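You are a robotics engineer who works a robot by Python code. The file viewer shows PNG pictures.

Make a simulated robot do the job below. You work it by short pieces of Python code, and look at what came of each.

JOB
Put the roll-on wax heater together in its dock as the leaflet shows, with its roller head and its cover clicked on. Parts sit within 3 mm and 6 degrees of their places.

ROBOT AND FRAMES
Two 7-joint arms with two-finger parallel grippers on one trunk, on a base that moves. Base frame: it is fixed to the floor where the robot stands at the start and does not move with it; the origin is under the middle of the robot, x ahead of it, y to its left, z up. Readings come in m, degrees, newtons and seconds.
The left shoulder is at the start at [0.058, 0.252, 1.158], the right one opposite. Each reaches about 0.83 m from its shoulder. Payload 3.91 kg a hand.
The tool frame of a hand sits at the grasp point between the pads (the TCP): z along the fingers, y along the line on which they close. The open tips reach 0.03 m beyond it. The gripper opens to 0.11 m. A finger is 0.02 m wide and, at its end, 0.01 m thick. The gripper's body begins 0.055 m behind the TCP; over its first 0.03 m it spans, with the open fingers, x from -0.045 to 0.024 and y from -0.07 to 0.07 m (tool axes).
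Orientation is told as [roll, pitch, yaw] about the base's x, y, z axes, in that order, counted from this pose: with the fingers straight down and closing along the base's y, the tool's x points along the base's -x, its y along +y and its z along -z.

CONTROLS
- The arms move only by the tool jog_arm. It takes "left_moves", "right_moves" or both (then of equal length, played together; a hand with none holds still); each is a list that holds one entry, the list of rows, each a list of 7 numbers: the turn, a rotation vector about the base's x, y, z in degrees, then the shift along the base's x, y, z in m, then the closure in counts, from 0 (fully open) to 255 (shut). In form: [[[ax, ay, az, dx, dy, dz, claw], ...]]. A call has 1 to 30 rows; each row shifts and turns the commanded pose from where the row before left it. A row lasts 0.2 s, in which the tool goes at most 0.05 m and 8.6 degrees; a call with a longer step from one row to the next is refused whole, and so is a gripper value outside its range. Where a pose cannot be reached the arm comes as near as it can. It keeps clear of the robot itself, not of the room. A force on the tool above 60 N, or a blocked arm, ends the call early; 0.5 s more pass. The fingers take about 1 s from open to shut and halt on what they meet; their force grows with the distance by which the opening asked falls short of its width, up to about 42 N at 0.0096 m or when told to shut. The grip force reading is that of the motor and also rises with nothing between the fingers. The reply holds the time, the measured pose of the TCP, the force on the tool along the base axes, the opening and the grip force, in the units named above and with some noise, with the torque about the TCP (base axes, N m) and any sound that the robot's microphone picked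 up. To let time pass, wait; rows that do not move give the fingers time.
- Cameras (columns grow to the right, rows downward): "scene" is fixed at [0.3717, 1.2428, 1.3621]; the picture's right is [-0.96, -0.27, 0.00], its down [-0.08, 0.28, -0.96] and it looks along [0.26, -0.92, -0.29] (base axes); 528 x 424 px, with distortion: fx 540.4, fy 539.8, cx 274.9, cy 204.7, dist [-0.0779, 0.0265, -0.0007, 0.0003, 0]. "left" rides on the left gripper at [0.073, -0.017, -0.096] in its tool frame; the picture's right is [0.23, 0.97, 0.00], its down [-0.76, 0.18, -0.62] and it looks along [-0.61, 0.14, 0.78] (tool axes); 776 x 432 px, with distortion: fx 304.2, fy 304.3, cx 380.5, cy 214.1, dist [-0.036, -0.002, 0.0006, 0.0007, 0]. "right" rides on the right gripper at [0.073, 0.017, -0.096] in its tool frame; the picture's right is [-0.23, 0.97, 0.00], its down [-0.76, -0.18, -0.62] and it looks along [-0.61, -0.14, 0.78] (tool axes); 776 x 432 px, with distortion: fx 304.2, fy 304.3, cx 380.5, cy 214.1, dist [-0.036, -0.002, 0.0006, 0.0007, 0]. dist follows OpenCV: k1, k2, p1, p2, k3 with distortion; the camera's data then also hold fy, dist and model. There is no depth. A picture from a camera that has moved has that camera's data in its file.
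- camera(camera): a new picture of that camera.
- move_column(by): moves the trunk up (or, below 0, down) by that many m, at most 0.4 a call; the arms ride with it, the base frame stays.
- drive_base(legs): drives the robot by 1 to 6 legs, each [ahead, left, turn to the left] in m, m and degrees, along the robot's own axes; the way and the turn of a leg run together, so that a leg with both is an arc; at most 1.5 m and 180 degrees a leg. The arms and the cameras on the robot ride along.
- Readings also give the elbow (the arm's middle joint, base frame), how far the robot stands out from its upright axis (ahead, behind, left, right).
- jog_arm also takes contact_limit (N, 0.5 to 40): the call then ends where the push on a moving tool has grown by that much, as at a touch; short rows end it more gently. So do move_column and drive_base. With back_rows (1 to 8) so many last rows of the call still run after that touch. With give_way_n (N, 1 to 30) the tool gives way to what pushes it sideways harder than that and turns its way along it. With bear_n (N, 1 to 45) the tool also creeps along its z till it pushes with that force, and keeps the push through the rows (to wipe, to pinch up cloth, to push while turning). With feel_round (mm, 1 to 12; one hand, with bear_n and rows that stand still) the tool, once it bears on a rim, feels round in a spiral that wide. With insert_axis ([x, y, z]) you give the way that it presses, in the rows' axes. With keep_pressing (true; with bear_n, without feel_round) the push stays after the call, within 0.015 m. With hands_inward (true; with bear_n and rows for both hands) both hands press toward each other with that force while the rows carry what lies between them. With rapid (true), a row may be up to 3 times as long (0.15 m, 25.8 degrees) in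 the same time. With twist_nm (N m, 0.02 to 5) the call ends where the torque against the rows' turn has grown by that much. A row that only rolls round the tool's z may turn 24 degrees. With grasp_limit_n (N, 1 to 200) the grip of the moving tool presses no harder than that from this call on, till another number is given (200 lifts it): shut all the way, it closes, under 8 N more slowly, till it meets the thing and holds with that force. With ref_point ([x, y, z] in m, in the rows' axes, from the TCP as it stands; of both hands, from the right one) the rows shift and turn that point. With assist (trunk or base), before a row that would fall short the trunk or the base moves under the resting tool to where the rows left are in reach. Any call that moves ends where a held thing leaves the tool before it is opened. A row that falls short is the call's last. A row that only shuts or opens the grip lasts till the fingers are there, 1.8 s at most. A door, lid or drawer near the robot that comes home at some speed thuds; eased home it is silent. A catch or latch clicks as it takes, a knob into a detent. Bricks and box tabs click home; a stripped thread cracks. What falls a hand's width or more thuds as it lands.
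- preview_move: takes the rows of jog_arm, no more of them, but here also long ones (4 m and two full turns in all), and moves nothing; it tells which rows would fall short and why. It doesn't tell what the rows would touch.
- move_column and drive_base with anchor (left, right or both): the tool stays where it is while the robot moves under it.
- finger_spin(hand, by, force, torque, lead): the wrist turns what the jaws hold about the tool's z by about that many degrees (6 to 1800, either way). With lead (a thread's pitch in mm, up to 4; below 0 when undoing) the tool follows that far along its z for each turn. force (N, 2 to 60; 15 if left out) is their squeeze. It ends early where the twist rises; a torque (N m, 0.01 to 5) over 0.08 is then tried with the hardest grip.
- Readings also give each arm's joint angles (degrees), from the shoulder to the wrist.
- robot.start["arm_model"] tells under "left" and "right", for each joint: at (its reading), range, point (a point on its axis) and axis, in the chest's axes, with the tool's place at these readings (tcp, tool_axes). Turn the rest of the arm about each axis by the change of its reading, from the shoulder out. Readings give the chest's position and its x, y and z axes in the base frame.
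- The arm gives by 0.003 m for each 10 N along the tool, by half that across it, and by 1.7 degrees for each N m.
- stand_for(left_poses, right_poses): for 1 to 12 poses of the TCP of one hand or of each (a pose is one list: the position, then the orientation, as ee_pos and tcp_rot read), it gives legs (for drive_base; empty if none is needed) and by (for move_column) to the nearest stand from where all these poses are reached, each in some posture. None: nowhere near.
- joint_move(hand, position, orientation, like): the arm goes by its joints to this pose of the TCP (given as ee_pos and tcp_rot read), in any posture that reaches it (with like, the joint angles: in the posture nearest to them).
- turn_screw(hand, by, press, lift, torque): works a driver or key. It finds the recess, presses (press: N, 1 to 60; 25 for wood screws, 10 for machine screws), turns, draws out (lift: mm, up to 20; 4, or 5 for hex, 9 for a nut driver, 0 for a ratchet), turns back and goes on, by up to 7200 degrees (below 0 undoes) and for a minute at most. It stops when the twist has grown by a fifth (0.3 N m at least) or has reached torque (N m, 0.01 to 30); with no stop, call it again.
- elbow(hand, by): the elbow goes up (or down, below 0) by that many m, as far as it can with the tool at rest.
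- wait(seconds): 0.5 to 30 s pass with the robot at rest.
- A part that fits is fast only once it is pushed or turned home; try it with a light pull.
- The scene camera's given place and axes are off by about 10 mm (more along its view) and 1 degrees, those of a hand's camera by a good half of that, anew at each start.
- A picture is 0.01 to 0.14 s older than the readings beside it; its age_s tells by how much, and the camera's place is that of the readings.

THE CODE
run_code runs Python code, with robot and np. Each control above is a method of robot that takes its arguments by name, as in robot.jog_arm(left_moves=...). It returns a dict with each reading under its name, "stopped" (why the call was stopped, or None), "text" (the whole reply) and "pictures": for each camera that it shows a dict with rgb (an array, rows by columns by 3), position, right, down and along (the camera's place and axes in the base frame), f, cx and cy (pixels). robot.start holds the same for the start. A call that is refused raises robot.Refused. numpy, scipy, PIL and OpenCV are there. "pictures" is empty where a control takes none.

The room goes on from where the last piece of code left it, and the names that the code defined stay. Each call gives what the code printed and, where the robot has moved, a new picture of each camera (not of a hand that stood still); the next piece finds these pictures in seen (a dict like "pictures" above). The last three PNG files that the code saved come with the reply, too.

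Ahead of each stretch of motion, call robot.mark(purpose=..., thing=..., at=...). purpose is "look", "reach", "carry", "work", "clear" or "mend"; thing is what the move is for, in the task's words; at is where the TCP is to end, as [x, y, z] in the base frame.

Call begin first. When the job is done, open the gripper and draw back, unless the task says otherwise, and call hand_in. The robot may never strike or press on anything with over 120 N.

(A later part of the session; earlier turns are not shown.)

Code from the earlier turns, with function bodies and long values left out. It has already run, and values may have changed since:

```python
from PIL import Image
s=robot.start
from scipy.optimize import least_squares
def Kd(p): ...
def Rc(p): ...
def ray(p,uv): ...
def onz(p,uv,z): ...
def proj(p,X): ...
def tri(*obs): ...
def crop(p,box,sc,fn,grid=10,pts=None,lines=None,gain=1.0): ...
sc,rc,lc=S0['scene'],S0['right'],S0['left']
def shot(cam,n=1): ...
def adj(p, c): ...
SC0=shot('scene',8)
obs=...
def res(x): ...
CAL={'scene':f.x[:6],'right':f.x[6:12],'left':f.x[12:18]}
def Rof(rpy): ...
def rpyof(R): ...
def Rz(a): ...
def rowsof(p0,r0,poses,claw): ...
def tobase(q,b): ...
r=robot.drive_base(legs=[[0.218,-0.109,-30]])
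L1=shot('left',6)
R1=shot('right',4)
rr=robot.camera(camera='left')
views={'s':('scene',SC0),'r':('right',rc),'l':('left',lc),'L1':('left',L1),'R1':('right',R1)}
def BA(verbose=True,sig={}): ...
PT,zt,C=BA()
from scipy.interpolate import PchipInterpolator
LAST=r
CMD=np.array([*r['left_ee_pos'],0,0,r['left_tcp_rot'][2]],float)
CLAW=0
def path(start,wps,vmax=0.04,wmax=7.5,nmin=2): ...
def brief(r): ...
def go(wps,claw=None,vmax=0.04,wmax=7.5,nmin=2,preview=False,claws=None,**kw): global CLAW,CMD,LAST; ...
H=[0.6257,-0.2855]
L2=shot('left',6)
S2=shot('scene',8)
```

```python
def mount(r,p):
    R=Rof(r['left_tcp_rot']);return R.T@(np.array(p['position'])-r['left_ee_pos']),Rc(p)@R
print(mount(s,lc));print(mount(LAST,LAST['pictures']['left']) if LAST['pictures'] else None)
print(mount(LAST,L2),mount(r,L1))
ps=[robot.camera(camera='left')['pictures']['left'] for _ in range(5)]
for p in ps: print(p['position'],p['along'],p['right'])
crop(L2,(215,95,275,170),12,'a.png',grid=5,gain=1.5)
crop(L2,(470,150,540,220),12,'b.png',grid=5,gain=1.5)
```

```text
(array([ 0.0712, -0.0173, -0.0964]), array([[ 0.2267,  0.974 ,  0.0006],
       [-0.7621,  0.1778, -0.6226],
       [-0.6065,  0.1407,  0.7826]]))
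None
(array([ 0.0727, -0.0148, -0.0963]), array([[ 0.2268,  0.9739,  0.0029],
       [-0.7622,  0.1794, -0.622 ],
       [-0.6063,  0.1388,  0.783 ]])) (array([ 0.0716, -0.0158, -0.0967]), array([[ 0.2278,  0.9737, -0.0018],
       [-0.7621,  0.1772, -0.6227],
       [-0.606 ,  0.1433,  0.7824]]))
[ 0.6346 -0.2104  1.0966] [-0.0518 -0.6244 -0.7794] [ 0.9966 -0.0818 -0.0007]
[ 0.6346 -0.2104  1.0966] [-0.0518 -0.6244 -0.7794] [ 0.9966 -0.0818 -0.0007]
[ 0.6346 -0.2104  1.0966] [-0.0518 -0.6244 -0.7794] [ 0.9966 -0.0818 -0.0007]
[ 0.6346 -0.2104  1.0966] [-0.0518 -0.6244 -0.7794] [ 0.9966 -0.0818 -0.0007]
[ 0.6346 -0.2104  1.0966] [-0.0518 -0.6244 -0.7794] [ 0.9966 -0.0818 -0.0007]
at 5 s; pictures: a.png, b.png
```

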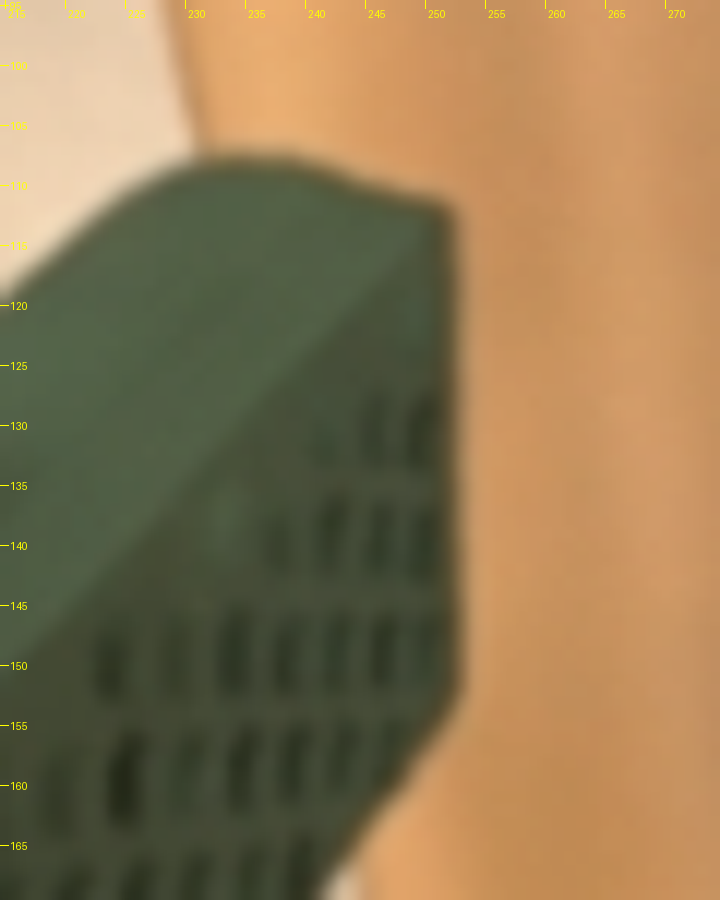

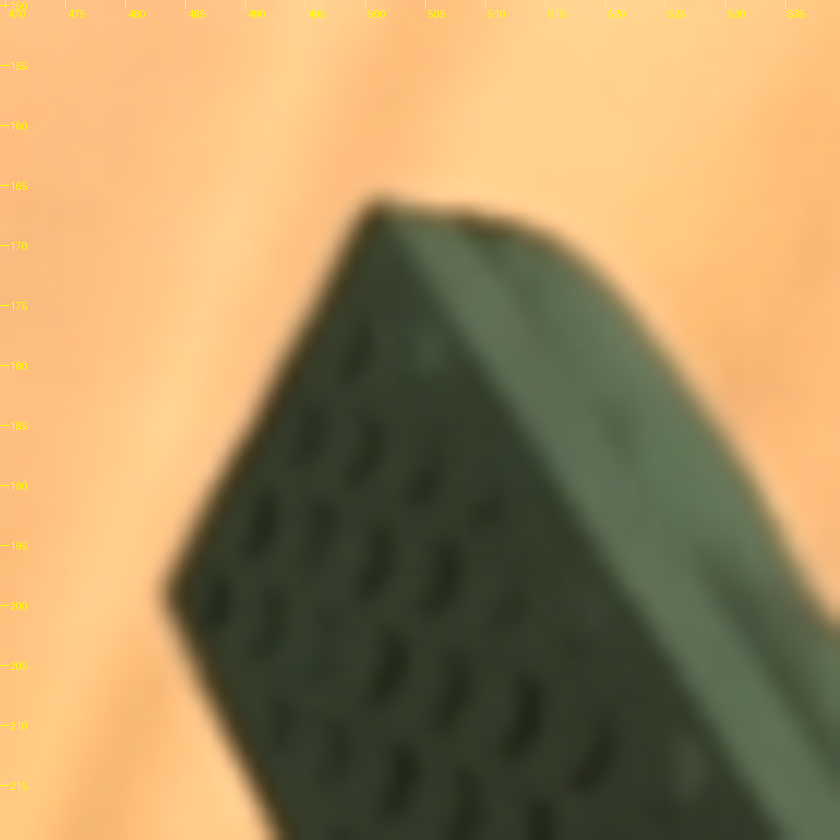

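```python
Ms=[mount(s,lc)[1],mount(LAST,L2)[1],mount(r,L1)[1]]
u,_,vt=np.linalg.svd(np.mean(Ms,0));MR=u@vt;MP=np.array([0.073,-0.017,-0.096]);print(MR)
def toolof(p):
    R=Rc(p).T@MR; return np.array(p['position'])-R@MP,R
for p in(lc,L1,L2): t,R=toolof(p);print(t,rpyof(R))
TOOLCAM=dict(L2);TOOLCAM.update(position=MP,right=MR[0],down=MR[1],along=MR[2])
FUV=np.array([(252.7,111.3),(253.4,152.8),(500.6,165.8),(483,199.2)])
FP=np.array([(.01,-.055,.03),(-.01,-.055,.03),(.01,.055,.03),(-.01,.055,.03)])
print(proj(TOOLCAM,FP)-FUV);print(proj(adj(TOOLCAM,CAL['left']),FP)-FUV)
views['L2']=('left',L2)
obs['htnl']['L2']=(335,82.5);obs['htfl']['L2']=(456,109.8);obs['htfr']['L2']=(432,173.5);obs['htnr']['L2']=(326,152)
obs['win']['L2']=(393.9,66.7);obs['win2']['L2']=(397.5,88.7)
obs['cov4']['L2']=(550.5,19)
obs['cbnl']['L2']=(299,172.3)
obs['cbfl']=dict(L1=(263.7,74),L2=(352,174.3),s=(356.7,200.4),t=1)
obs['lab1']=dict(L1=(240.7,36.7),L2=(298,188),s=(371,193.5))
obs['lab2']=dict(L1=(255.8,76),L2=(343.6,189.6),s=(358.6,192.4))
obs['lab3']=dict(L1=(242.7,86.3),L2=(339.2,218.4),s=(358.8,179.6))
obs['lab4']=dict(L1=(225,43),L2=(287.5,216.6),s=(371.5,180.5))
for k in('tnl','tnr'):obs.pop(k,None)
SCT=[] # scene observations of points known in the tool frame: (hand picture, tool point, scene pixel)
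SCT+=[(L2,(0,0.059,0.03),(324.3,163.0)),(L2,(0,-0.059,0.03),(361.2,168.4))]
def BA(verbose=True,sig={}):
    names=list(obs);vk=list(views)
    X0=[tri(*[(adj(views[k][1],CAL[views[k][0]]),v) for k,v in obs[n].items() if k!='t'])[0] for n in names]
    cn=['scene','right','left'];nv=len(vk);o=24+6*nv
    def cams_(x): return {k:adj(views[k][1],x[6*cn.index(views[k][0]):][:6]+x[24+6*i:30+6*i]) for i,k in enumerate(vk)}
    idx={k:[j for j,n in enumerate(names) if k in obs[n]] for k in vk}
    uv={k:np.array([obs[names[j]][k] for j in idx[k]],float) for k in vk}
    ti=[j for j,n in enumerate(names) if 't' in obs[n]]
    def fp(x): return FP+x[19:22]/1000+np.sign(FP)*[x[22]/1000,x[23]/1000,0]
    ST=[toolof(p)[0]+toolof(p)[1]@np.array(X) for p,X,_ in SCT]
    def res(x):
        C=cams_(x);X=x[o:].reshape(-1,3);r=[]
        for k in vk:
            if idx[k]: r+=list(((proj(C[k],X[idx[k]])-uv[k])/sig.get(k,0.6)).ravel())
        r+=list((X[ti,2]-x[18])/0.0007)
        r+=list(((proj(adj(TOOLCAM,x[12:18]),fp(x))-FUV)/0.4).ravel())+list(x[19:24]/[0.4,0.4,0.7,0.7,0.4])
        r+=list(((proj(C['s'],ST)-[q[2] for q in SCT])/0.5).ravel())
        r+=list(x[:3]/0.7)+list(x[3:6]/np.array([7,7,14]))+list(x[6:9]/0.45)+list(x[9:12]/4)+list(x[12:15]/0.45)+list(x[15:18]/4)
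        for i,k in enumerate(vk):
            w=(0.001,0.01) if k=='s' else (0.12,1.0) if k in'rl' else (0.05,0.4)
            r+=list(x[24+6*i:27+6*i]/w[0])+list(x[27+6*i:30+6*i]/w[1])
        return np.array(r)
    f=least_squares(res,np.r_[CAL['scene'],CAL['right'],CAL['left'],zt,np.zeros(5+6*nv),np.ravel(X0)],x_scale='jac',loss='soft_l1',f_scale=1.5)
    sd=np.sqrt(np.diag(np.linalg.inv(f.jac.T@f.jac)))
    for i,c in enumerate(cn): CAL[c]=f.x[6*i:6*i+6];print(c,CAL[c],sd[6*i:6*i+6].round(2))
    print('cost',f.cost,'zt',f.x[18],sd[18],'finger',f.x[19:24],(proj(adj(TOOLCAM,f.x[12:18]),fp(f.x))-FUV).round(1).tolist())
    C=cams_(f.x);PT={n:f.x[o+3*j:o+3*j+3] for j,n in enumerate(names)}
    print('scene-tool',(proj(C['s'],ST)-[q[2] for q in SCT]).round(1).tolist())
    for n in names:
        if verbose is True or (verbose and n.startswith(verbose)): print(n,PT[n],{k:(proj(C[k],PT[n])[0]-v).round(1).tolist() for k,v in obs[n].items() if k!='t'})
    return PT,f.x[18],C
PT,zt,C=BA()
```

```text
[[ 0.2271  0.9739  0.0006]
 [-0.7622  0.1781 -0.6224]
 [-0.6063  0.1409  0.7827]]
[0.4064 0.1547 1.138 ] [ 0.0004 -0.0123  0.0762]
[ 0.6099 -0.227   1.1378] [  0.0383   0.0101 -29.6578]
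[ 0.6284 -0.2856  1.001 ] [   0.0614   -0.2977 -107.8184]
[[10.3786 17.5889]
 [ 9.7839 15.1752]
 [-5.0125 12.1099]
 [-4.6318 10.4518]]
[[11.6515 10.8596]
 [10.6881  8.881 ]
 [-5.4665  6.5575]
 [-4.9762  5.2812]]
scene [-1.123  -0.9175  0.5848  1.0143  7.0424  0.3819] [0.21 0.18 0.28 4.65 5.28 7.85]
right [-0.2393 -0.05    0.5051  3.1577  0.5092 10.0038] [0.22 0.19 0.13 1.72 2.04 1.77]
left [ 0.4034  0.0181 -0.0998  0.8945  6.3242  7.3086] [0.14 0.14 0.08 0.56 0.68 1.1 ]
cost 38.128106913001886 zt 0.8416740306693294 0.001231950228028322 finger [ 0.1224 -0.0364 -0.4015 -0.3073  0.6345] [[0.0, 0.0], [0.1, 0.0], [0.1, -0.0], [-0.2, -0.1]]
scene-tool [[0.2, -0.0], [-0.9, -0.3]]
hole [0.6423 0.0042 0.8417] {'s': [0.4, 0.2], 'r': [-0.1, 0.0], 'l': [0.1, -0.0], 'L1': [0.1, 0.2]}
h2 [0.7139 0.2648 0.8417] {'s': [-0.0, 0.0], 'l': [-0.0, -0.1]}
h3 [0.6549 0.2739 0.8417] {'s': [0.1, 0.1], 'l': [-0.0, 0.1]}
pnl [0.6365 0.3339 0.8418] {'s': [-0.3, -0.3], 'l': [0.3, -0.1], 'r': [-0.2, -0.2]}
pnr [ 0.5752 -0.0507  0.8416] {'s': [0.5, 0.2], 'r': [0.1, 0.4]}
pfr [ 0.6897 -0.068   0.8419] {'s': [-0.3, 0.2], 'r': [-0.0, -0.2], 'L1': [-0.3, -0.0], 'R1': [0.2, -0.1]}
htnl [ 0.6088 -0.2593  0.9378] {'s': [0.9, 0.2], 'r': [-0.2, 0.4], 'l': [-0.2, 0.9], 'L1': [-0.7, 0.4], 'R1': [-0.6, -1.0], 'L2': [-0.0, -0.5]}
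htfl [ 0.6692 -0.278   0.9384] {'s': [-0.4, 0.0], 'r': [-0.1, -0.2], 'l': [0.2, 0.7], 'L1': [-0.1, -0.3], 'R1': [0.2, -0.6], 'L2': [0.0, 0.3]}
hbnl [ 0.6095 -0.2601  0.8416] {'s': [-0.2, 0.5], 'r': [0.1, 0.8], 'l': [0.1, -0.6], 'L1': [-0.3, -0.2], 'R1': [0.4, 0.4]}
hbnr [ 0.5984 -0.2959  0.8417] {'s': [-0.0, 0.5], 'r': [0.5, 0.6], 'l': [-0.1, -0.5], 'R1': [-0.1, 0.2]}
hbfl [ 0.6681 -0.2782  0.8416] {'s': [-0.2, -0.4], 'l': [0.1, -0.2]}
win [ 0.6395 -0.2678  0.878 ] {'s': [-0.1, -0.4], 'l': [-0.0, -0.3], 'L2': [0.1, -0.1]}
win2 [ 0.6397 -0.2674  0.9297] {'s': [0.0, -0.2], 'l': [0.1, -0.0], 'L2': [0.0, 0.0]}
cbnl [ 0.5442 -0.3636  0.8418] {'s': [-0.2, 0.4], 'r': [0.2, -0.5], 'L1': [0.2, -0.0], 'R1': [0.3, -0.4], 'L2': [0.2, 0.9]}
ctop [ 0.5676 -0.3802  0.9535] {'s': [0.3, 0.4], 'r': [0.0, 0.3]}
roll [ 0.5843 -0.1295  0.8713] {'s': [0.3, 0.3], 'r': [0.0, 0.3]}
cov [ 0.7184 -0.2228  0.8743] {'s': [0.0, -0.1], 'r': [-0.2, -0.5], 'L1': [0.0, 0.1], 'R1': [0.2, 0.1]}
htnr [ 0.5972 -0.2965  0.9378] {'s': [1.3, 0.2], 'r': [0.0, -0.2], 'L1': [-0.2, 0.4], 'R1': [0.1, 0.2], 'L2': [-0.1, -0.2]}
htfr [ 0.6576 -0.3155  0.9384] {'r': [0.2, -0.4], 'L1': [0.4, -0.1], 'L2': [0.1, 0.4]}
cov2 [ 0.7619 -0.1863  0.8758] {'L1': [-0.1, 0.0], 'R1': [0.0, -0.1], 'r': [0.2, 0.1]}
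cov3 [ 0.782  -0.2111  0.8775] {'L1': [0.1, -0.2], 'R1': [-0.0, 0.2]}
cov4 [ 0.7378 -0.2471  0.876 ] {'L1': [0.2, 0.1], 'R1': [0.1, 0.4], 'r': [-0.6, -0.3], 'L2': [-0.1, -0.1]}
covb [ 0.7184 -0.2226  0.8416] {'L1': [0.7, -0.1], 'R1': [-0.3, 0.1], 'r': [-0.4, 0.1], 's': [-0.0, -0.5]}
soap1 [ 0.7297 -0.1349  0.8943] {'L1': [0.1, 0.3], 'R1': [-0.2, -0.1], 'r': [0.3, 0.1], 's': [0.7, 0.1]}
soap2 [ 0.7485 -0.0614  0.8991] {'L1': [-0.1, 0.1], 'R1': [0.1, -0.1]}
soap3 [ 0.7763 -0.0661  0.896 ] {'L1': [-0.1, 0.1], 'R1': [0.0, -0.1]}
soap4 [ 0.7557 -0.1414  0.8948] {'L1': [0.3, -0.3], 'R1': [-0.1, 0.4]}
cbfl [ 0.5943 -0.3694  0.8414] {'L1': [0.3, 0.3], 'L2': [-0.5, 0.2], 's': [-0.3, -0.3]}
lab1 [ 0.5495 -0.3628  0.8692] {'L1': [-0.0, -0.3], 'L2': [0.2, -0.0], 's': [-0.1, -0.3]}
lab2 [ 0.5896 -0.3681  0.8685] {'L1': [-0.2, -0.3], 'L2': [0.2, -0.2], 's': [-0.4, -0.4]}
lab3 [ 0.5899 -0.3683  0.9092] {'L1': [-0.1, -0.1], 'L2': [0.1, -0.1], 's': [-0.3, -0.2]}
lab4 [ 0.5496 -0.363   0.9096] {'L1': [-0.0, 0.0], 'L2': [-0.0, -0.0], 's': [-0.1, 0.0]}
at 5 s; pictures: none, as the robot has not moved
```

```python
import inspect,copy
CALF=copy.deepcopy(CAL);PTF=PT
FUV_=FUV.copy()
def BA(verbose=True,sig={},fsig=(0.4,0.4,0.7,0.7,0.4),lsig=4):
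    names=list(obs);vk=list(views)
    X0=[tri(*[(adj(views[k][1],CAL[views[k][0]]),v) for k,v in obs[n].items() if k!='t'])[0] for n in names]
    cn=['scene','right','left'];nv=len(vk);o=24+6*nv
    def cams_(x): return {k:adj(views[k][1],x[6*cn.index(views[k][0]):][:6]+x[24+6*i:30+6*i]) for i,k in enumerate(vk)}
    idx={k:[j for j,n in enumerate(names) if k in obs[n]] for k in vk}
    uv={k:np.array([obs[names[j]][k] for j in idx[k]],float) for k in vk}
    ti=[j for j,n in enumerate(names) if 't' in obs[n]]
    def fp(x): return FP+x[19:22]/1000+np.sign(FP)*[x[22]/1000,x[23]/1000,0]
    TS=[toolof(p) for p,X,_ in SCT]
    def ST(x): return [t+R@(np.array(q[1])+x[19:22]/1000) for (t,R),q in zip(TS,SCT)]
    def res(x):
        C=cams_(x);X=x[o:].reshape(-1,3);r=[]
        for k in vk:
            if idx[k]: r+=list(((proj(C[k],X[idx[k]])-uv[k])/sig.get(k,0.6)).ravel())
        r+=list((X[ti,2]-x[18])/0.0007)
        r+=list(((proj(adj(TOOLCAM,x[12:18]),fp(x))-FUV)/0.4).ravel())+list(x[19:24]/fsig)
        r+=list(((proj(C['s'],ST(x))-[q[2] for q in SCT])/0.5).ravel())
        r+=list(x[:3]/0.7)+list(x[3:6]/np.array([7,7,14]))+list(x[6:9]/0.45)+list(x[9:12]/lsig)+list(x[12:15]/0.45)+list(x[15:18]/lsig)
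        for i,k in enumerate(vk):
            w=(0.001,0.01) if k=='s' else (0.12,1.0) if k in'rl' else (0.05,0.4)
            r+=list(x[24+6*i:27+6*i]/w[0])+list(x[27+6*i:30+6*i]/w[1])
        return np.array(r)
    f=least_squares(res,np.r_[CAL['scene'],CAL['right'],CAL['left'],zt,np.zeros(5+6*nv),np.ravel(X0)],x_scale='jac',loss='soft_l1',f_scale=1.5)
    sd=np.sqrt(np.diag(np.linalg.inv(f.jac.T@f.jac)))
    for i,c in enumerate(cn): CAL[c]=f.x[6*i:6*i+6];print(c,CAL[c],sd[6*i:6*i+6].round(2))
    print('cost',f.cost,'zt',f.x[18],sd[18],'finger',f.x[19:24],sd[19:24],(proj(adj(TOOLCAM,f.x[12:18]),fp(f.x))-FUV).round(1).tolist())
    C=cams_(f.x);PT={n:f.x[o+3*j:o+3*j+3] for j,n in enumerate(names)}
    print('scene-tool',(proj(C['s'],ST(f.x))-[q[2] for q in SCT]).round(1).tolist())
    for n in names:
        if verbose is True or (verbose and n.startswith(verbose)): print(n,PT[n],{k:(proj(C[k],PT[n])[0]-v).round(1).tolist() for k,v in obs[n].items() if k!='t'})
    return PT,f.x[18],C
PT,zt,C=BA('ht',fsig=(15,1,3,2,1))
t,R=toolof(L2)
print('heater centre in tool frame',R.T@(np.mean([PT[k] for k in('htnl','htnr','htfl','htfr')],0)-t),R.T@(np.mean([PTF[k] for k in('htnl','htnr','htfl','htfr')],0)-t))
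crop(L2,(0,80,776,432),2,'a.png',grid=50,gain=1.6)
```

```text
scene [-1.0654 -0.8985  0.6121  0.7     5.7537  0.7431] [0.21 0.18 0.29 4.66 5.36 7.99]
right [-0.2897 -0.0005  0.5155  2.792   1.7435  7.4915] [0.23 0.19 0.13 1.72 2.47 2.65]
left [ 0.3715  0.0779 -0.0911  0.5577  8.0038  4.3312] [0.16 0.15 0.08 0.76 2.   2.38]
cost 36.14670756854878 zt 0.8447507221420318 0.0029989042688709677 finger [-0.1125 -0.1581 -2.5497 -0.2136  1.2231] [1.0277 0.5816 2.8074 0.153  0.6749] [[-0.0, 0.0], [0.0, 0.0], [0.1, 0.0], [-0.2, -0.1]]
scene-tool [[0.2, 0.1], [-0.9, -0.2]]
htnl [ 0.6086 -0.259   0.9408] {'s': [0.9, 0.1], 'r': [-0.2, 0.3], 'l': [-0.2, 0.9], 'L1': [-0.6, 0.3], 'R1': [-0.6, -1.0], 'L2': [0.0, -0.5]}
htfl [ 0.6691 -0.2777  0.9414] {'s': [-0.4, 0.0], 'r': [-0.0, -0.2], 'l': [0.2, 0.7], 'L1': [-0.0, -0.3], 'R1': [0.1, -0.5], 'L2': [-0.0, 0.3]}
htnr [ 0.597  -0.2963  0.9408] {'s': [1.4, 0.1], 'r': [-0.0, -0.2], 'L1': [-0.2, 0.4], 'R1': [0.1, 0.2], 'L2': [-0.1, -0.2]}
htfr [ 0.6575 -0.3154  0.9414] {'r': [0.1, -0.4], 'L1': [0.5, -0.1], 'L2': [0.0, 0.4]}
heater centre in tool frame [0.0003 0.0048 0.0599] [0.0002 0.0051 0.0629]
at 5 s; pictures: a.png
```

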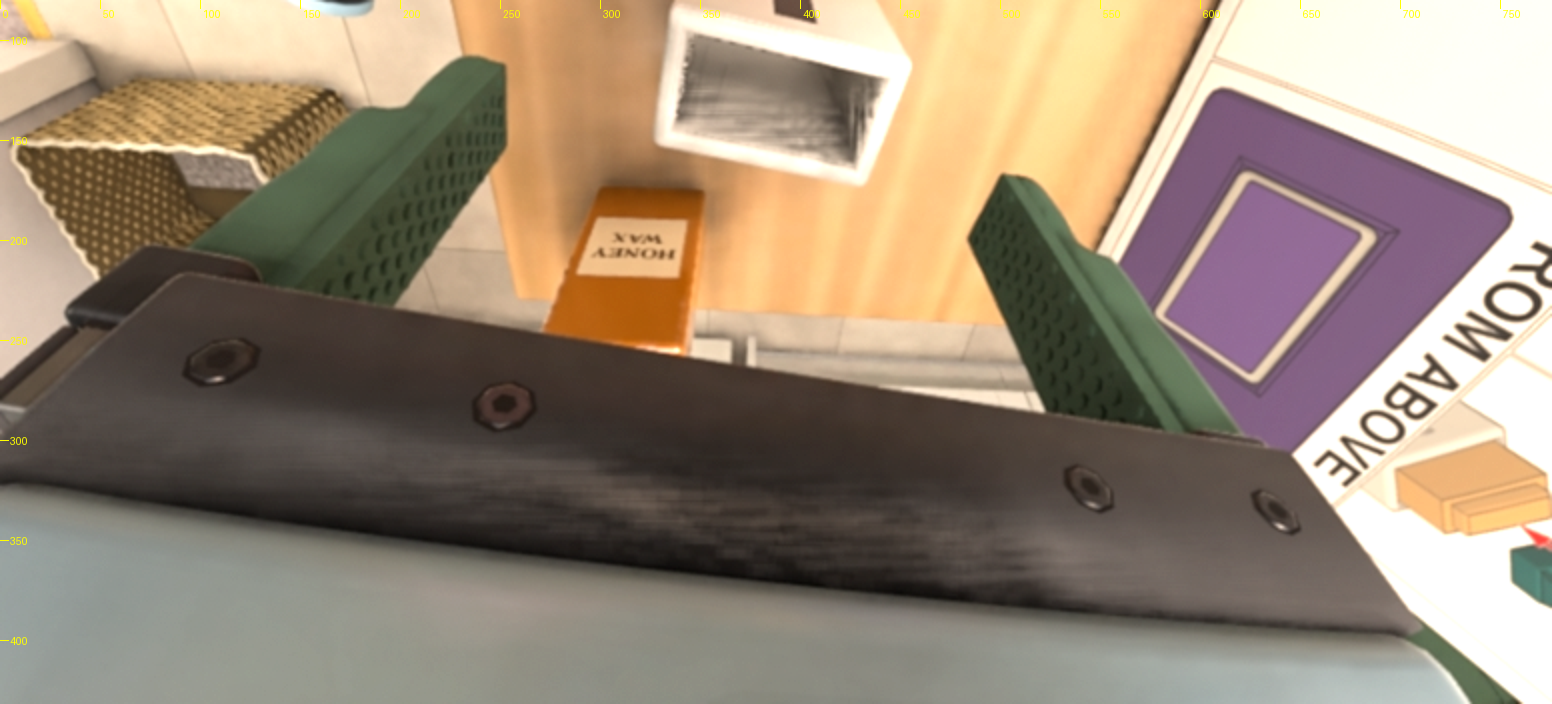

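```python
CAL=CALF;PT,zt,C=BA(False,fsig=(0.4,0.4,0.7,0.7,0.4),lsig=5)
def cnt(w): return int(round(255*(1-w/0.11)))
def grip(c,n=1,**kw):
    global CLAW,LAST
    r=robot.jog_arm(left_moves=[[[0,0,0,0,0,0,c]]*n],**kw);CLAW=c;LAST=r;brief(r);return r
robot.mark(purpose='reach',thing='heater',at=[0.6305,-0.2871,0.934])
go([[0.6305,-0.2871,0.975,0,0,-107.2],[0.6305,-0.2871,0.934,0,0,-107.2]],claw=cnt(0.085),vmax=0.025)
L3=shot('left',4)
grip(255,grasp_limit_n=30)
L4=shot('left',4)
for p in(L3,L4): t,R=toolof(p);print(t,rpyof(R))
```

```text
scene [-1.1321 -0.9224  0.5856  1.2257  6.8294  0.4952] [0.21 0.18 0.28 4.66 5.28 7.85]
right [-0.2288 -0.0555  0.5035  3.3548  0.4744 10.3289] [0.23 0.19 0.13 1.75 2.16 1.83]
left [ 0.4097  0.0172 -0.0969  0.8177  6.2114  7.5416] [0.14 0.13 0.08 0.56 0.69 1.19]
cost 36.73947437777031 zt 0.8416199203288124 0.0013958499480650887 finger [ 0.078  -0.1077 -0.1682 -0.31    0.622 ] [0.3717 0.3538 0.7064 0.1242 0.4407] [[0.0, 0.0], [0.1, 0.0], [0.1, -0.0], [-0.2, -0.1]]
scene-tool [[0.2, -0.1], [-0.9, -0.4]]
t 6.5 pos [0.6318, -0.2863, 0.9338] [0.0, -0.2, -107.3] F [-0.3, 0.5, 0.0] M [0.03, 0.0, -0.02] open 0.0851 0.2 stopped: None
  > left joints allow a turn about the tool's z of: [170.0, -170.0]
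  q [110.5, 32.8, -90.4, 109.5, 85.6, -88.5, -0.8] elbow [0.69, 0.0166, 1.1348] chest [0.217, -0.1814, 1.1651]
  cmd [   0.6305   -0.2871    0.934     0.        0.     -107.2   ]
t 7.7 pos [0.6318, -0.2864, 0.9341] [0.1, -0.2, -107.3] F [0.1, 0.0, -0.8] M [0.01, -0.03, 0.0] open 0.0637 26.8 stopped: None
  > left joints allow a turn about the tool's z of: [170.0, -170.0]
  q [110.5, 32.8, -90.3, 109.5, 85.6, -88.5, -0.8] elbow [0.69, 0.0166, 1.1348] chest [0.217, -0.1814, 1.1651]
[ 0.6321 -0.2867  0.9336] [  -0.0134   -0.2547 -107.3053]
[ 0.6321 -0.2868  0.934 ] [   0.0373   -0.2767 -107.3077]
at 8 s; pictures: scene, left
```

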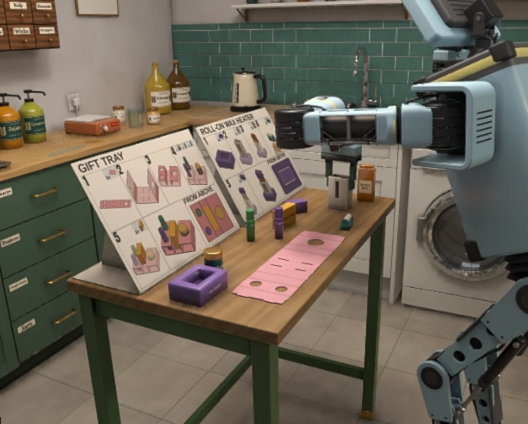

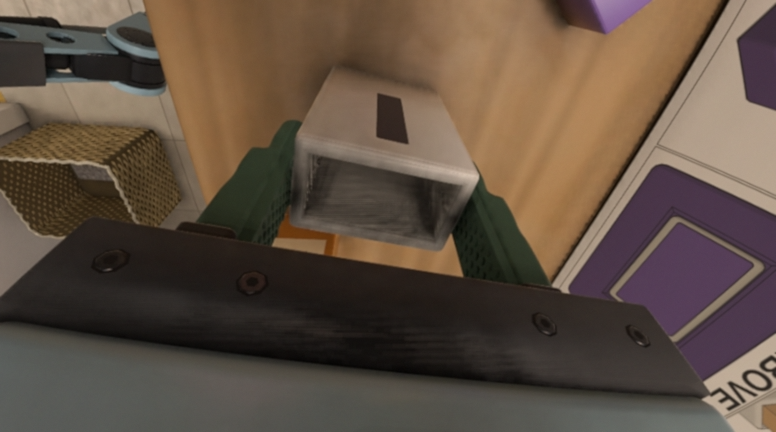

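```python
crop(L3,(270,50,500,265),6,'a.png',gain=1.5)
crop(L4,(270,50,500,265),6,'b.png',gain=1.5)
S3=shot('scene',8)
crop(S3,(160,255,235,315),16,'c.png',grid=5,gain=1.2)
print(robot.camera(camera='left')['pictures']['left']['age_s'])
for k,v in C.items(): print(k,v['position']-adj(views[k][1],CAL[views[k][0]])['position'])
```

```text
0.02
s [-0.  0. -0.]
r [ 0.0007 -0.0005 -0.0002]
l [-0.0006  0.0004  0.0002]
L1 [ 0.     -0.0002  0.    ]
R1 [-0.      0.0001 -0.    ]
L2 [0.0001 0.     0.0001]
at 8 s; pictures: a.png, b.png, c.png
```

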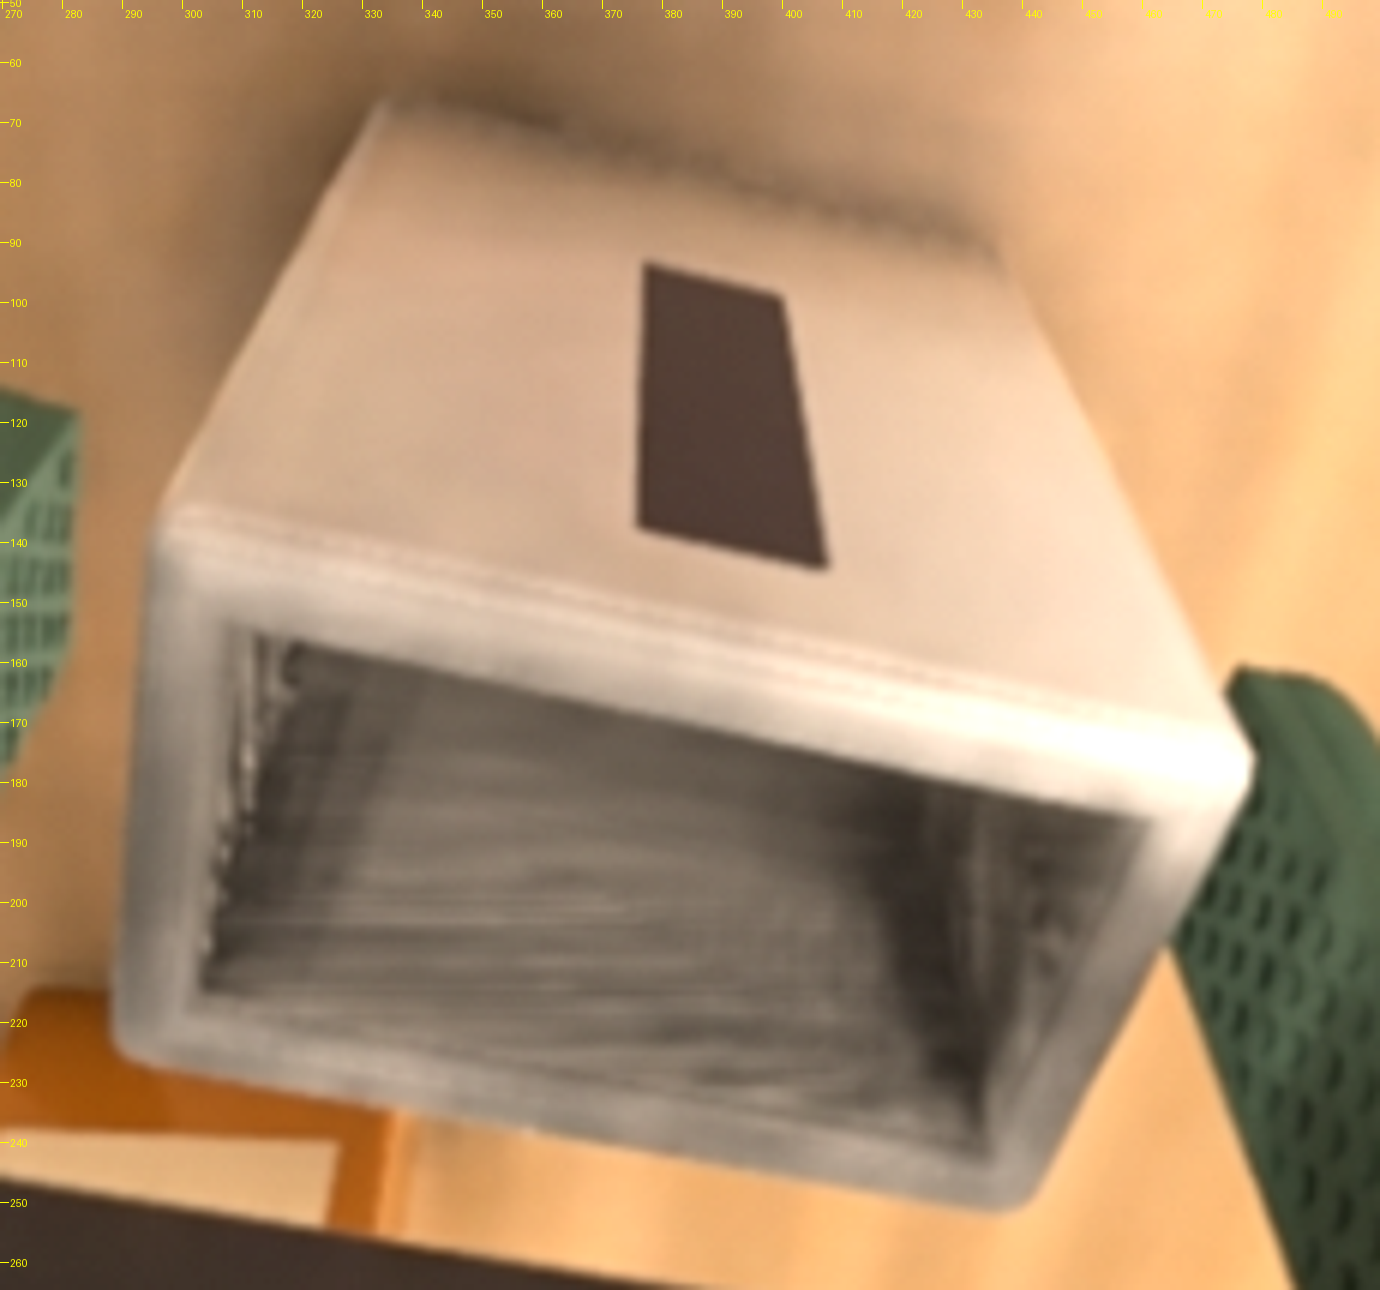

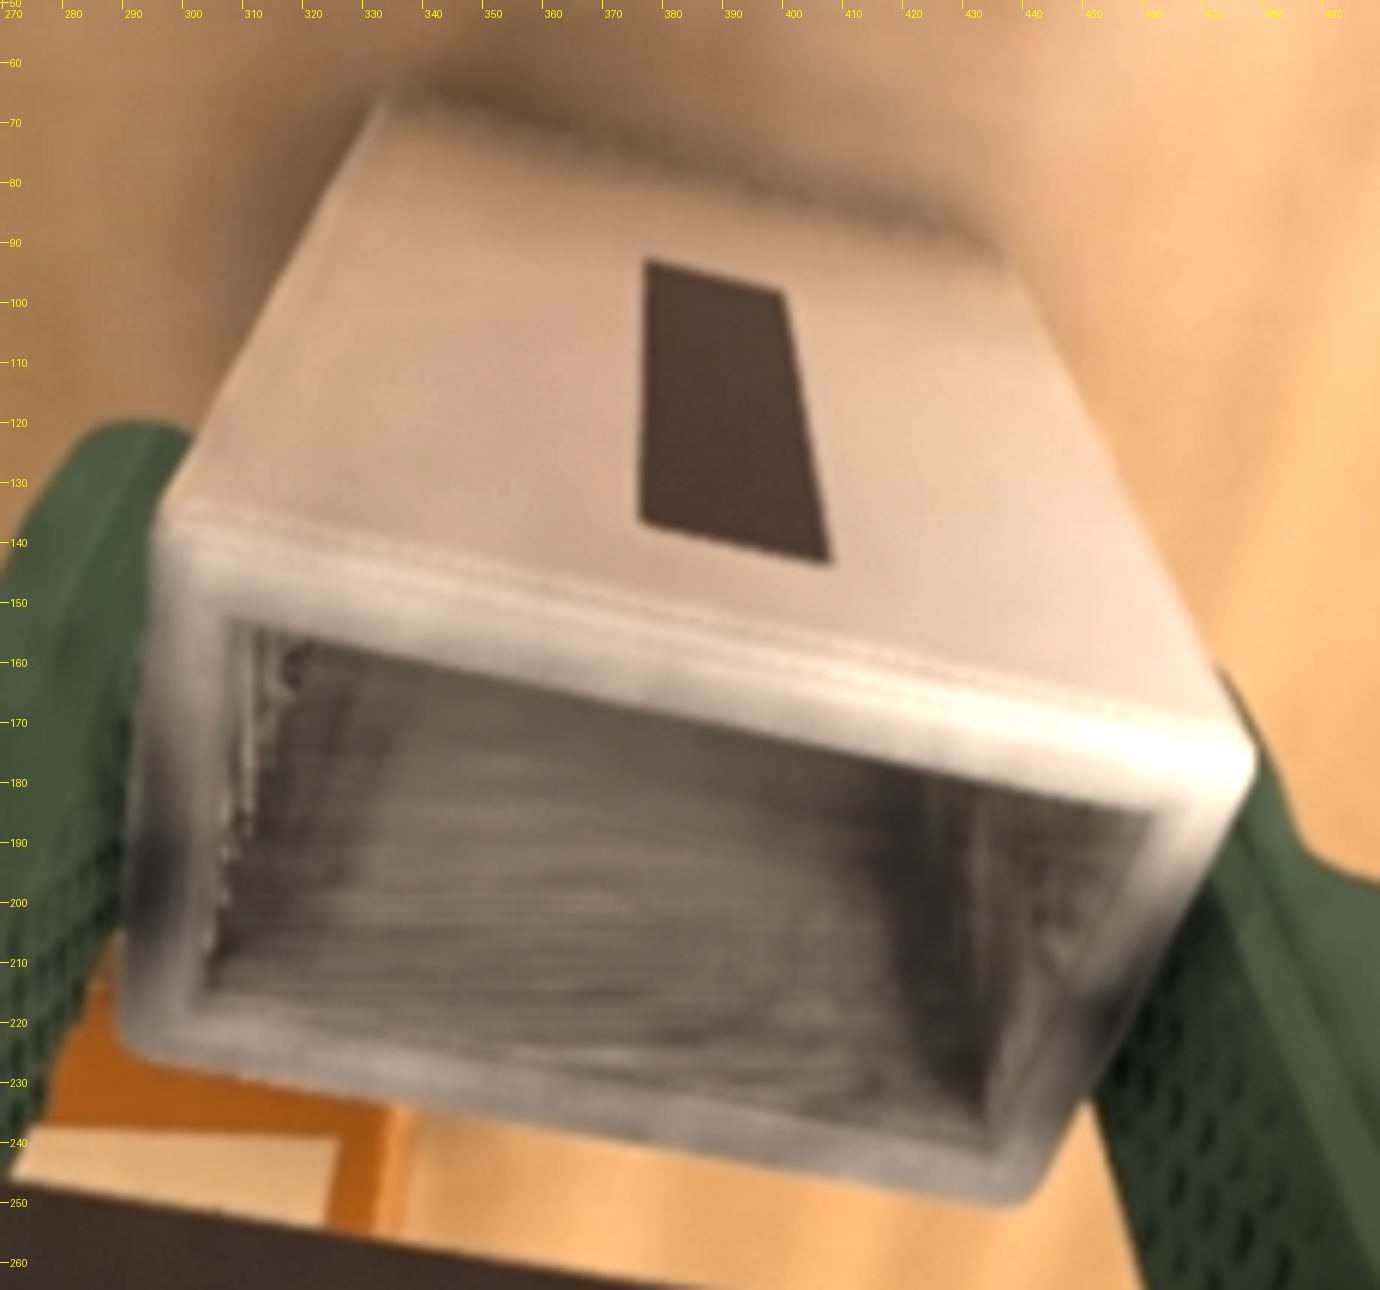

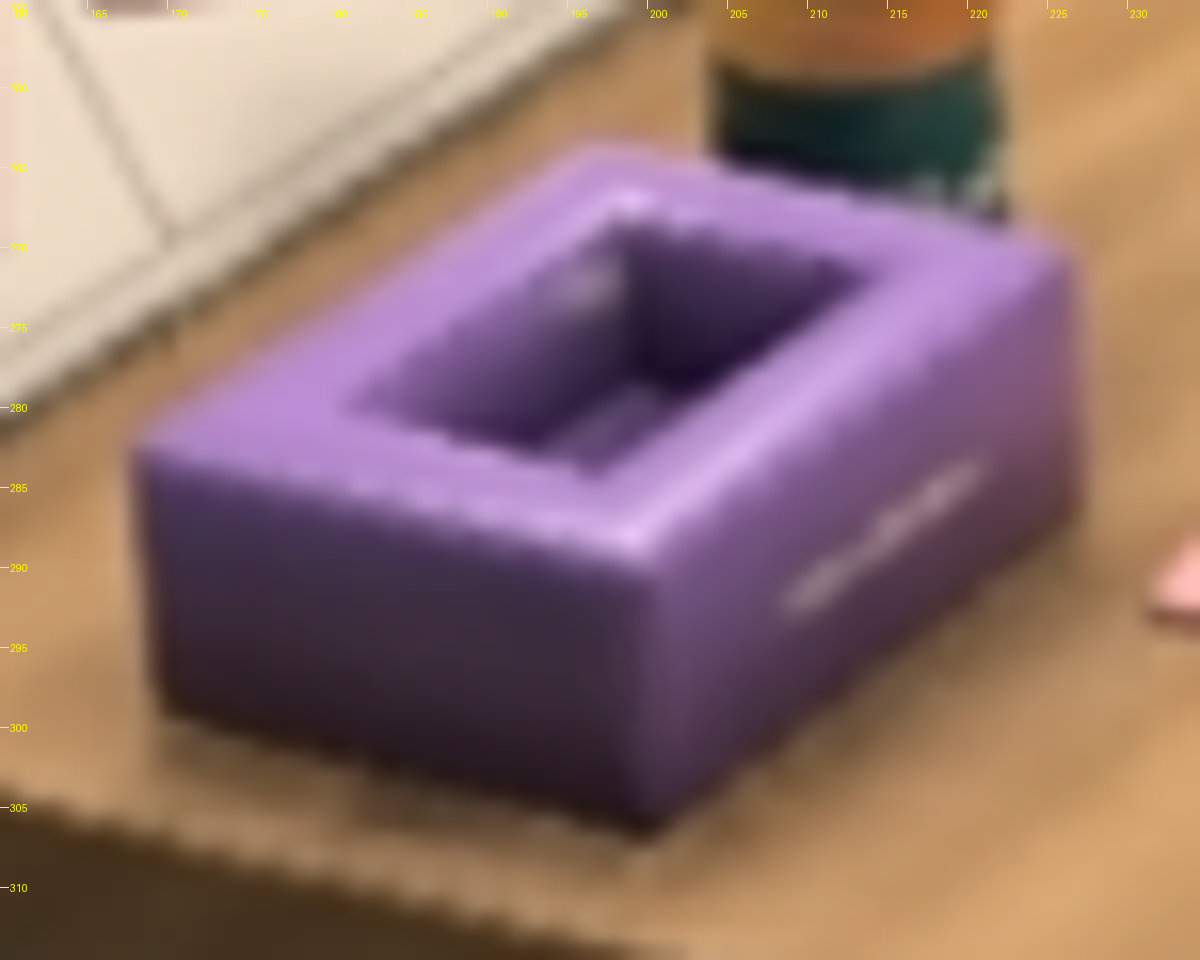

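```python
views['L3']=('left',L3)
obs['htnl']['L3']=(295.5,134.5);obs['htfl']['L3']=(480.5,174);obs['htfr']['L3']=(440,253.3);obs['htnr']['L3']=(287.6,225.6)
obs['win']['L3']=(388.5,96.2);obs['win2']['L3']=(391.7,141)
obs['lab2']['L3']=(326.3,239.7)
PT,zt,C=BA(('ht','win','lab'),fsig=(0.4,0.4,0.7,0.7,0.4),lsig=5)
for k,v in C.items(): print(k,v['position']-adj(views[k][1],CAL[views[k][0]])['position'])
def boxpts(c,yaw,a,b,z): # a: half length along the long axis (left), b: half depth
    R=Rz(yaw);return np.array([np.array([c[0],c[1],z])+R@[sx*b,sy*a,0] for sx,sy in((-1,-1),(-1,1),(1,1),(1,-1))])
TC=adj(TOOLCAM,CAL['left'])
uv=np.array([(295.8,134),(480.8,173.6),(440.4,252.7),(288,225)])
def rs(x):
    P=np.array([[x[0],x[1],x[2]]])+np.array([(1,-1,0),(1,1,0),(-1,1,0),(-1,-1,0)])*[x[4],0.0316,0]@Rz(x[3]).T
    return (proj(TC,P)-uv).ravel()
f=least_squares(rs,[0,0,0,0,0.02]);print('heater in tool',f.x,f.fun.round(1))
sa=adj(S3,CAL['scene'])
def rs(x):
    T=boxpts(x[:2],x[2],x[3],x[4],zt+x[5]);B=boxpts(x[:2],x[2],x[3],x[4],zt);I=boxpts(x[:2],x[2],x[6],x[7],zt+x[5])
    return np.r_[(proj(sa,T)-[(227,269.6),(200,289),(167.6,282.2),(196.8,263)]).ravel(),(proj(sa,B[:3])-[(227.4,287),(200,307.2),(169.4,299.2)]).ravel(),(proj(sa,I)-[(215.3,271.5),(197,284.6),(180.3,280),(198.7,267.5)]).ravel()]
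f=least_squares(rs,[0.81,0.32,-12,0.05,0.038,0.034,0.033,0.02]);print('dock',f.x,f.fun.round(1));DK=f.x
print('jar',onz(sa,(212.6,250),zt+0.045))
```

```text
scene [-1.1698 -0.9142  0.5138  1.1282  6.4952 -1.5863] [0.21 0.18 0.28 4.66 5.26 7.74]
right [-0.1997 -0.0392  0.5021  2.9282  0.0961 10.1967] [0.23 0.19 0.13 1.67 2.12 1.84]
left [ 0.5154 -0.0038 -0.0988  1.0466  6.5813  7.2448] [0.14 0.13 0.08 0.55 0.69 1.22]
cost 42.580046211010625 zt 0.8411517321111731 0.001398097673496134 finger [ 0.0639  0.0492 -0.166  -0.29    0.7685] [0.3712 0.3458 0.706  0.1258 0.46  ] [[0.0, 0.0], [0.0, 0.0], [0.0, -0.0], [-0.2, -0.1]]
scene-tool [[0.1, -0.2], [-1.1, -0.5]]
htnl [ 0.6086 -0.2592  0.937 ] {'s': [0.8, 0.3], 'r': [-0.2, 0.3], 'l': [-0.1, 0.9], 'L1': [-0.8, 0.5], 'R1': [-0.7, -0.9], 'L2': [0.5, -0.5], 'L3': [-0.4, 0.0]}
htfl [ 0.669  -0.2778  0.9375] {'s': [-0.4, 0.2], 'r': [-0.0, -0.2], 'l': [0.4, 0.6], 'L1': [-0.1, -0.3], 'R1': [0.1, -0.5], 'L2': [0.1, -0.1], 'L3': [-0.1, 0.3]}
win [ 0.639  -0.2676  0.8775] {'s': [-0.1, -0.3], 'l': [-0.1, -0.3], 'L2': [-0.1, 0.0], 'L3': [0.1, -0.1]}
win2 [ 0.6392 -0.2672  0.9292] {'s': [0.0, -0.1], 'l': [-0.1, -0.1], 'L2': [-0.2, 0.1], 'L3': [0.1, -0.1]}
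htnr [ 0.5966 -0.2962  0.9374] {'s': [1.4, 0.2], 'r': [0.0, -0.2], 'L1': [-0.2, 0.2], 'R1': [0.2, 0.2], 'L2': [-0.4, -0.4], 'L3': [0.3, 0.2]}
htfr [ 0.6571 -0.3154  0.9377] {'r': [0.1, -0.5], 'L1': [0.3, -0.3], 'L2': [-0.3, 0.2], 'L3': [0.3, 0.1]}
lab1 [ 0.5489 -0.3627  0.8687] {'L1': [0.0, -0.3], 'L2': [0.2, 0.0], 's': [-0.1, -0.3]}
lab2 [ 0.589  -0.3677  0.8684] {'L1': [-0.2, -0.3], 'L2': [-0.0, -0.1], 's': [-0.4, -0.5], 'L3': [0.1, -0.1]}
lab3 [ 0.5894 -0.3682  0.9087] {'L1': [-0.1, -0.1], 'L2': [0.1, -0.1], 's': [-0.3, -0.2]}
lab4 [ 0.5491 -0.3629  0.9091] {'L1': [0.0, 0.0], 'L2': [-0.0, 0.0], 's': [-0.1, 0.1]}
s [-0.  0. -0.]
r [ 0.0007 -0.0004 -0.0001]
l [-0.0006  0.0007  0.    ]
L1 [-0.     -0.0001 -0.0001]
R1 [-0.      0.0001 -0.    ]
L2 [-0.0003  0.0002 -0.0001]
L3 [ 0.0007 -0.0004  0.0004]
heater in tool [ 0.0002  0.0002 -0.0034  0.3775  0.0195] [-0.4 -0.7 -0.3  0.6  0.2 -0.2  0.6  0.3]
dock [  0.8118   0.3377 -10.4872   0.0499   0.038    0.0391   0.0328   0.0207] [-0.2  0.1 -0.6  0.5  0.3 -0.4 -0.1  0.2  0.2 -0.4  0.6  0.2 -0.   0.1 -0.  -0.1  0.1 -0.5 -0.2  0.1  0.1  0.2]
jar [0.8296 0.2183 0.8862]
at 8 s; pictures: none, as the robot has not moved
```

```python
W=[[0.632,-0.282,0.99,0,0,-106],[0.665,-0.17,1.05,0,0,-83],[0.745,0.09,1.05,0,0,-37],[0.79,0.245,1.02,0,0,-11]]
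go(W,preview=True)
robot.mark(purpose='carry',thing='heater',at=[0.79,0.245,1.02])
go(W)
L5=shot('left',6);S5=shot('scene',8)
t,R=toolof(L5);print(t,rpyof(R))
```

```text
18 every row is in reach
t 9.8 pos [0.6775, -0.1439, 1.0515] [0.0, -0.4, -77.7] F [-0.1, -0.7, -0.5] M [-0.01, 0.01, -0.03] open 0.0363 0.0 stopped: stopped in row 8 (left hand): the held thing left the tool; the commanded pose is now the measured one
  > left joints allow a turn about the tool's z of: [180.0, -160.0]
  > heard: thud
  > stopped in row 8 (left hand): the held thing left the tool; the commanded pose is now the measured one
  q [119.9, 58.3, -80.6, 120.2, 99.3, -100.1, 15.1] elbow [0.6609, 0.1621, 1.1829] chest [0.2167, -0.1828, 1.1658]
  cmd [  0.6775  -0.1439   1.0515   0.      -0.4    -77.7   ]
[ 0.6781 -0.1413  1.0524] [  0.0173  -0.4765 -77.894 ]
at 11 s; pictures: scene, left
```

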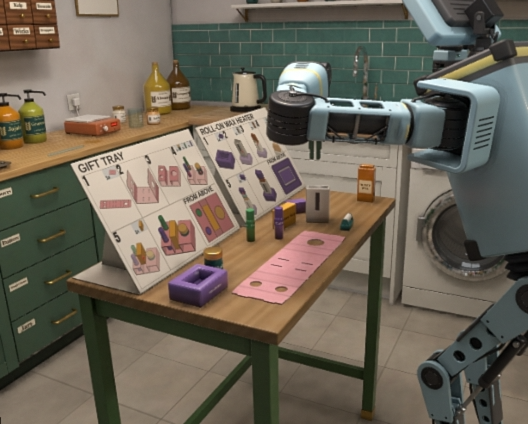

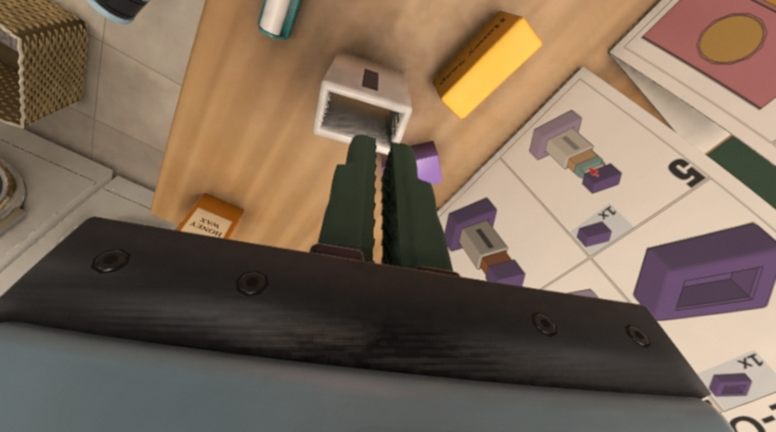

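```python
print(LAST['text'])
crop(L5,(240,0,560,210),5,'a.png',gain=1.2)
A=np.concatenate([SC0['rgb'][160:250,235:400],S5['rgb'][160:250,235:400]],0)
Image.fromarray(A).resize((165*8,180*8),Image.BICUBIC).save('b.png')
crop(L5,(430,0,776,432),3,'c.png',grid=0)
```

```text
time_s: 9.8
left_ee_pos: [0.6775, -0.1439, 1.0515]
left_tcp_rot: [0.0, -0.4, -77.7]
left_wrist_force: [-0.1, -0.7, -0.5]
left_moment: [-0.01, 0.01, -0.03]
left_opening: 0.0363
left_grip_force: 0.0
left_joint angles: [119.9, 58.3, -80.6, 120.2, 99.3, -100.1, 15.1]
left_elbow: [0.6609, 0.1621, 1.1829]
right_ee_pos: [0.3445, -0.4141, 1.1939]
right_tcp_rot: [0.1, 0.2, -29.7]
right_wrist_force: [0.0, 0.3, 0.3]
right_moment: [0.05, 0.03, 0.01]
right_opening: 0.1097
right_grip_force: 0.1
right_joint angles: [126.1, 29.2, -50.9, 129.4, -50.7, 115.2, -67.0]
right_elbow: [0.2883, -0.678, 1.2344]
left joints allow a turn about the tool's z of: [180.0, -160.0]
trunk travel left (down, up): [-0.42, 0.094]
robot x, y, heading: [0.1816, -0.1625, -29.7]
stands out: [0.48, 0.281, 0.586, 0.471]
chest position: [0.2167, -0.1828, 1.1658]
chest axes: [[0.7892, -0.45, -0.418], [0.496, 0.8683, 0.0017], [0.3621, -0.2086, 0.9085]]
heard: thud
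stopped in row 8 (left hand): the held thing left the tool; the commanded pose is now the measured one
at 11 s; pictures: a.png, b.png, c.png
```

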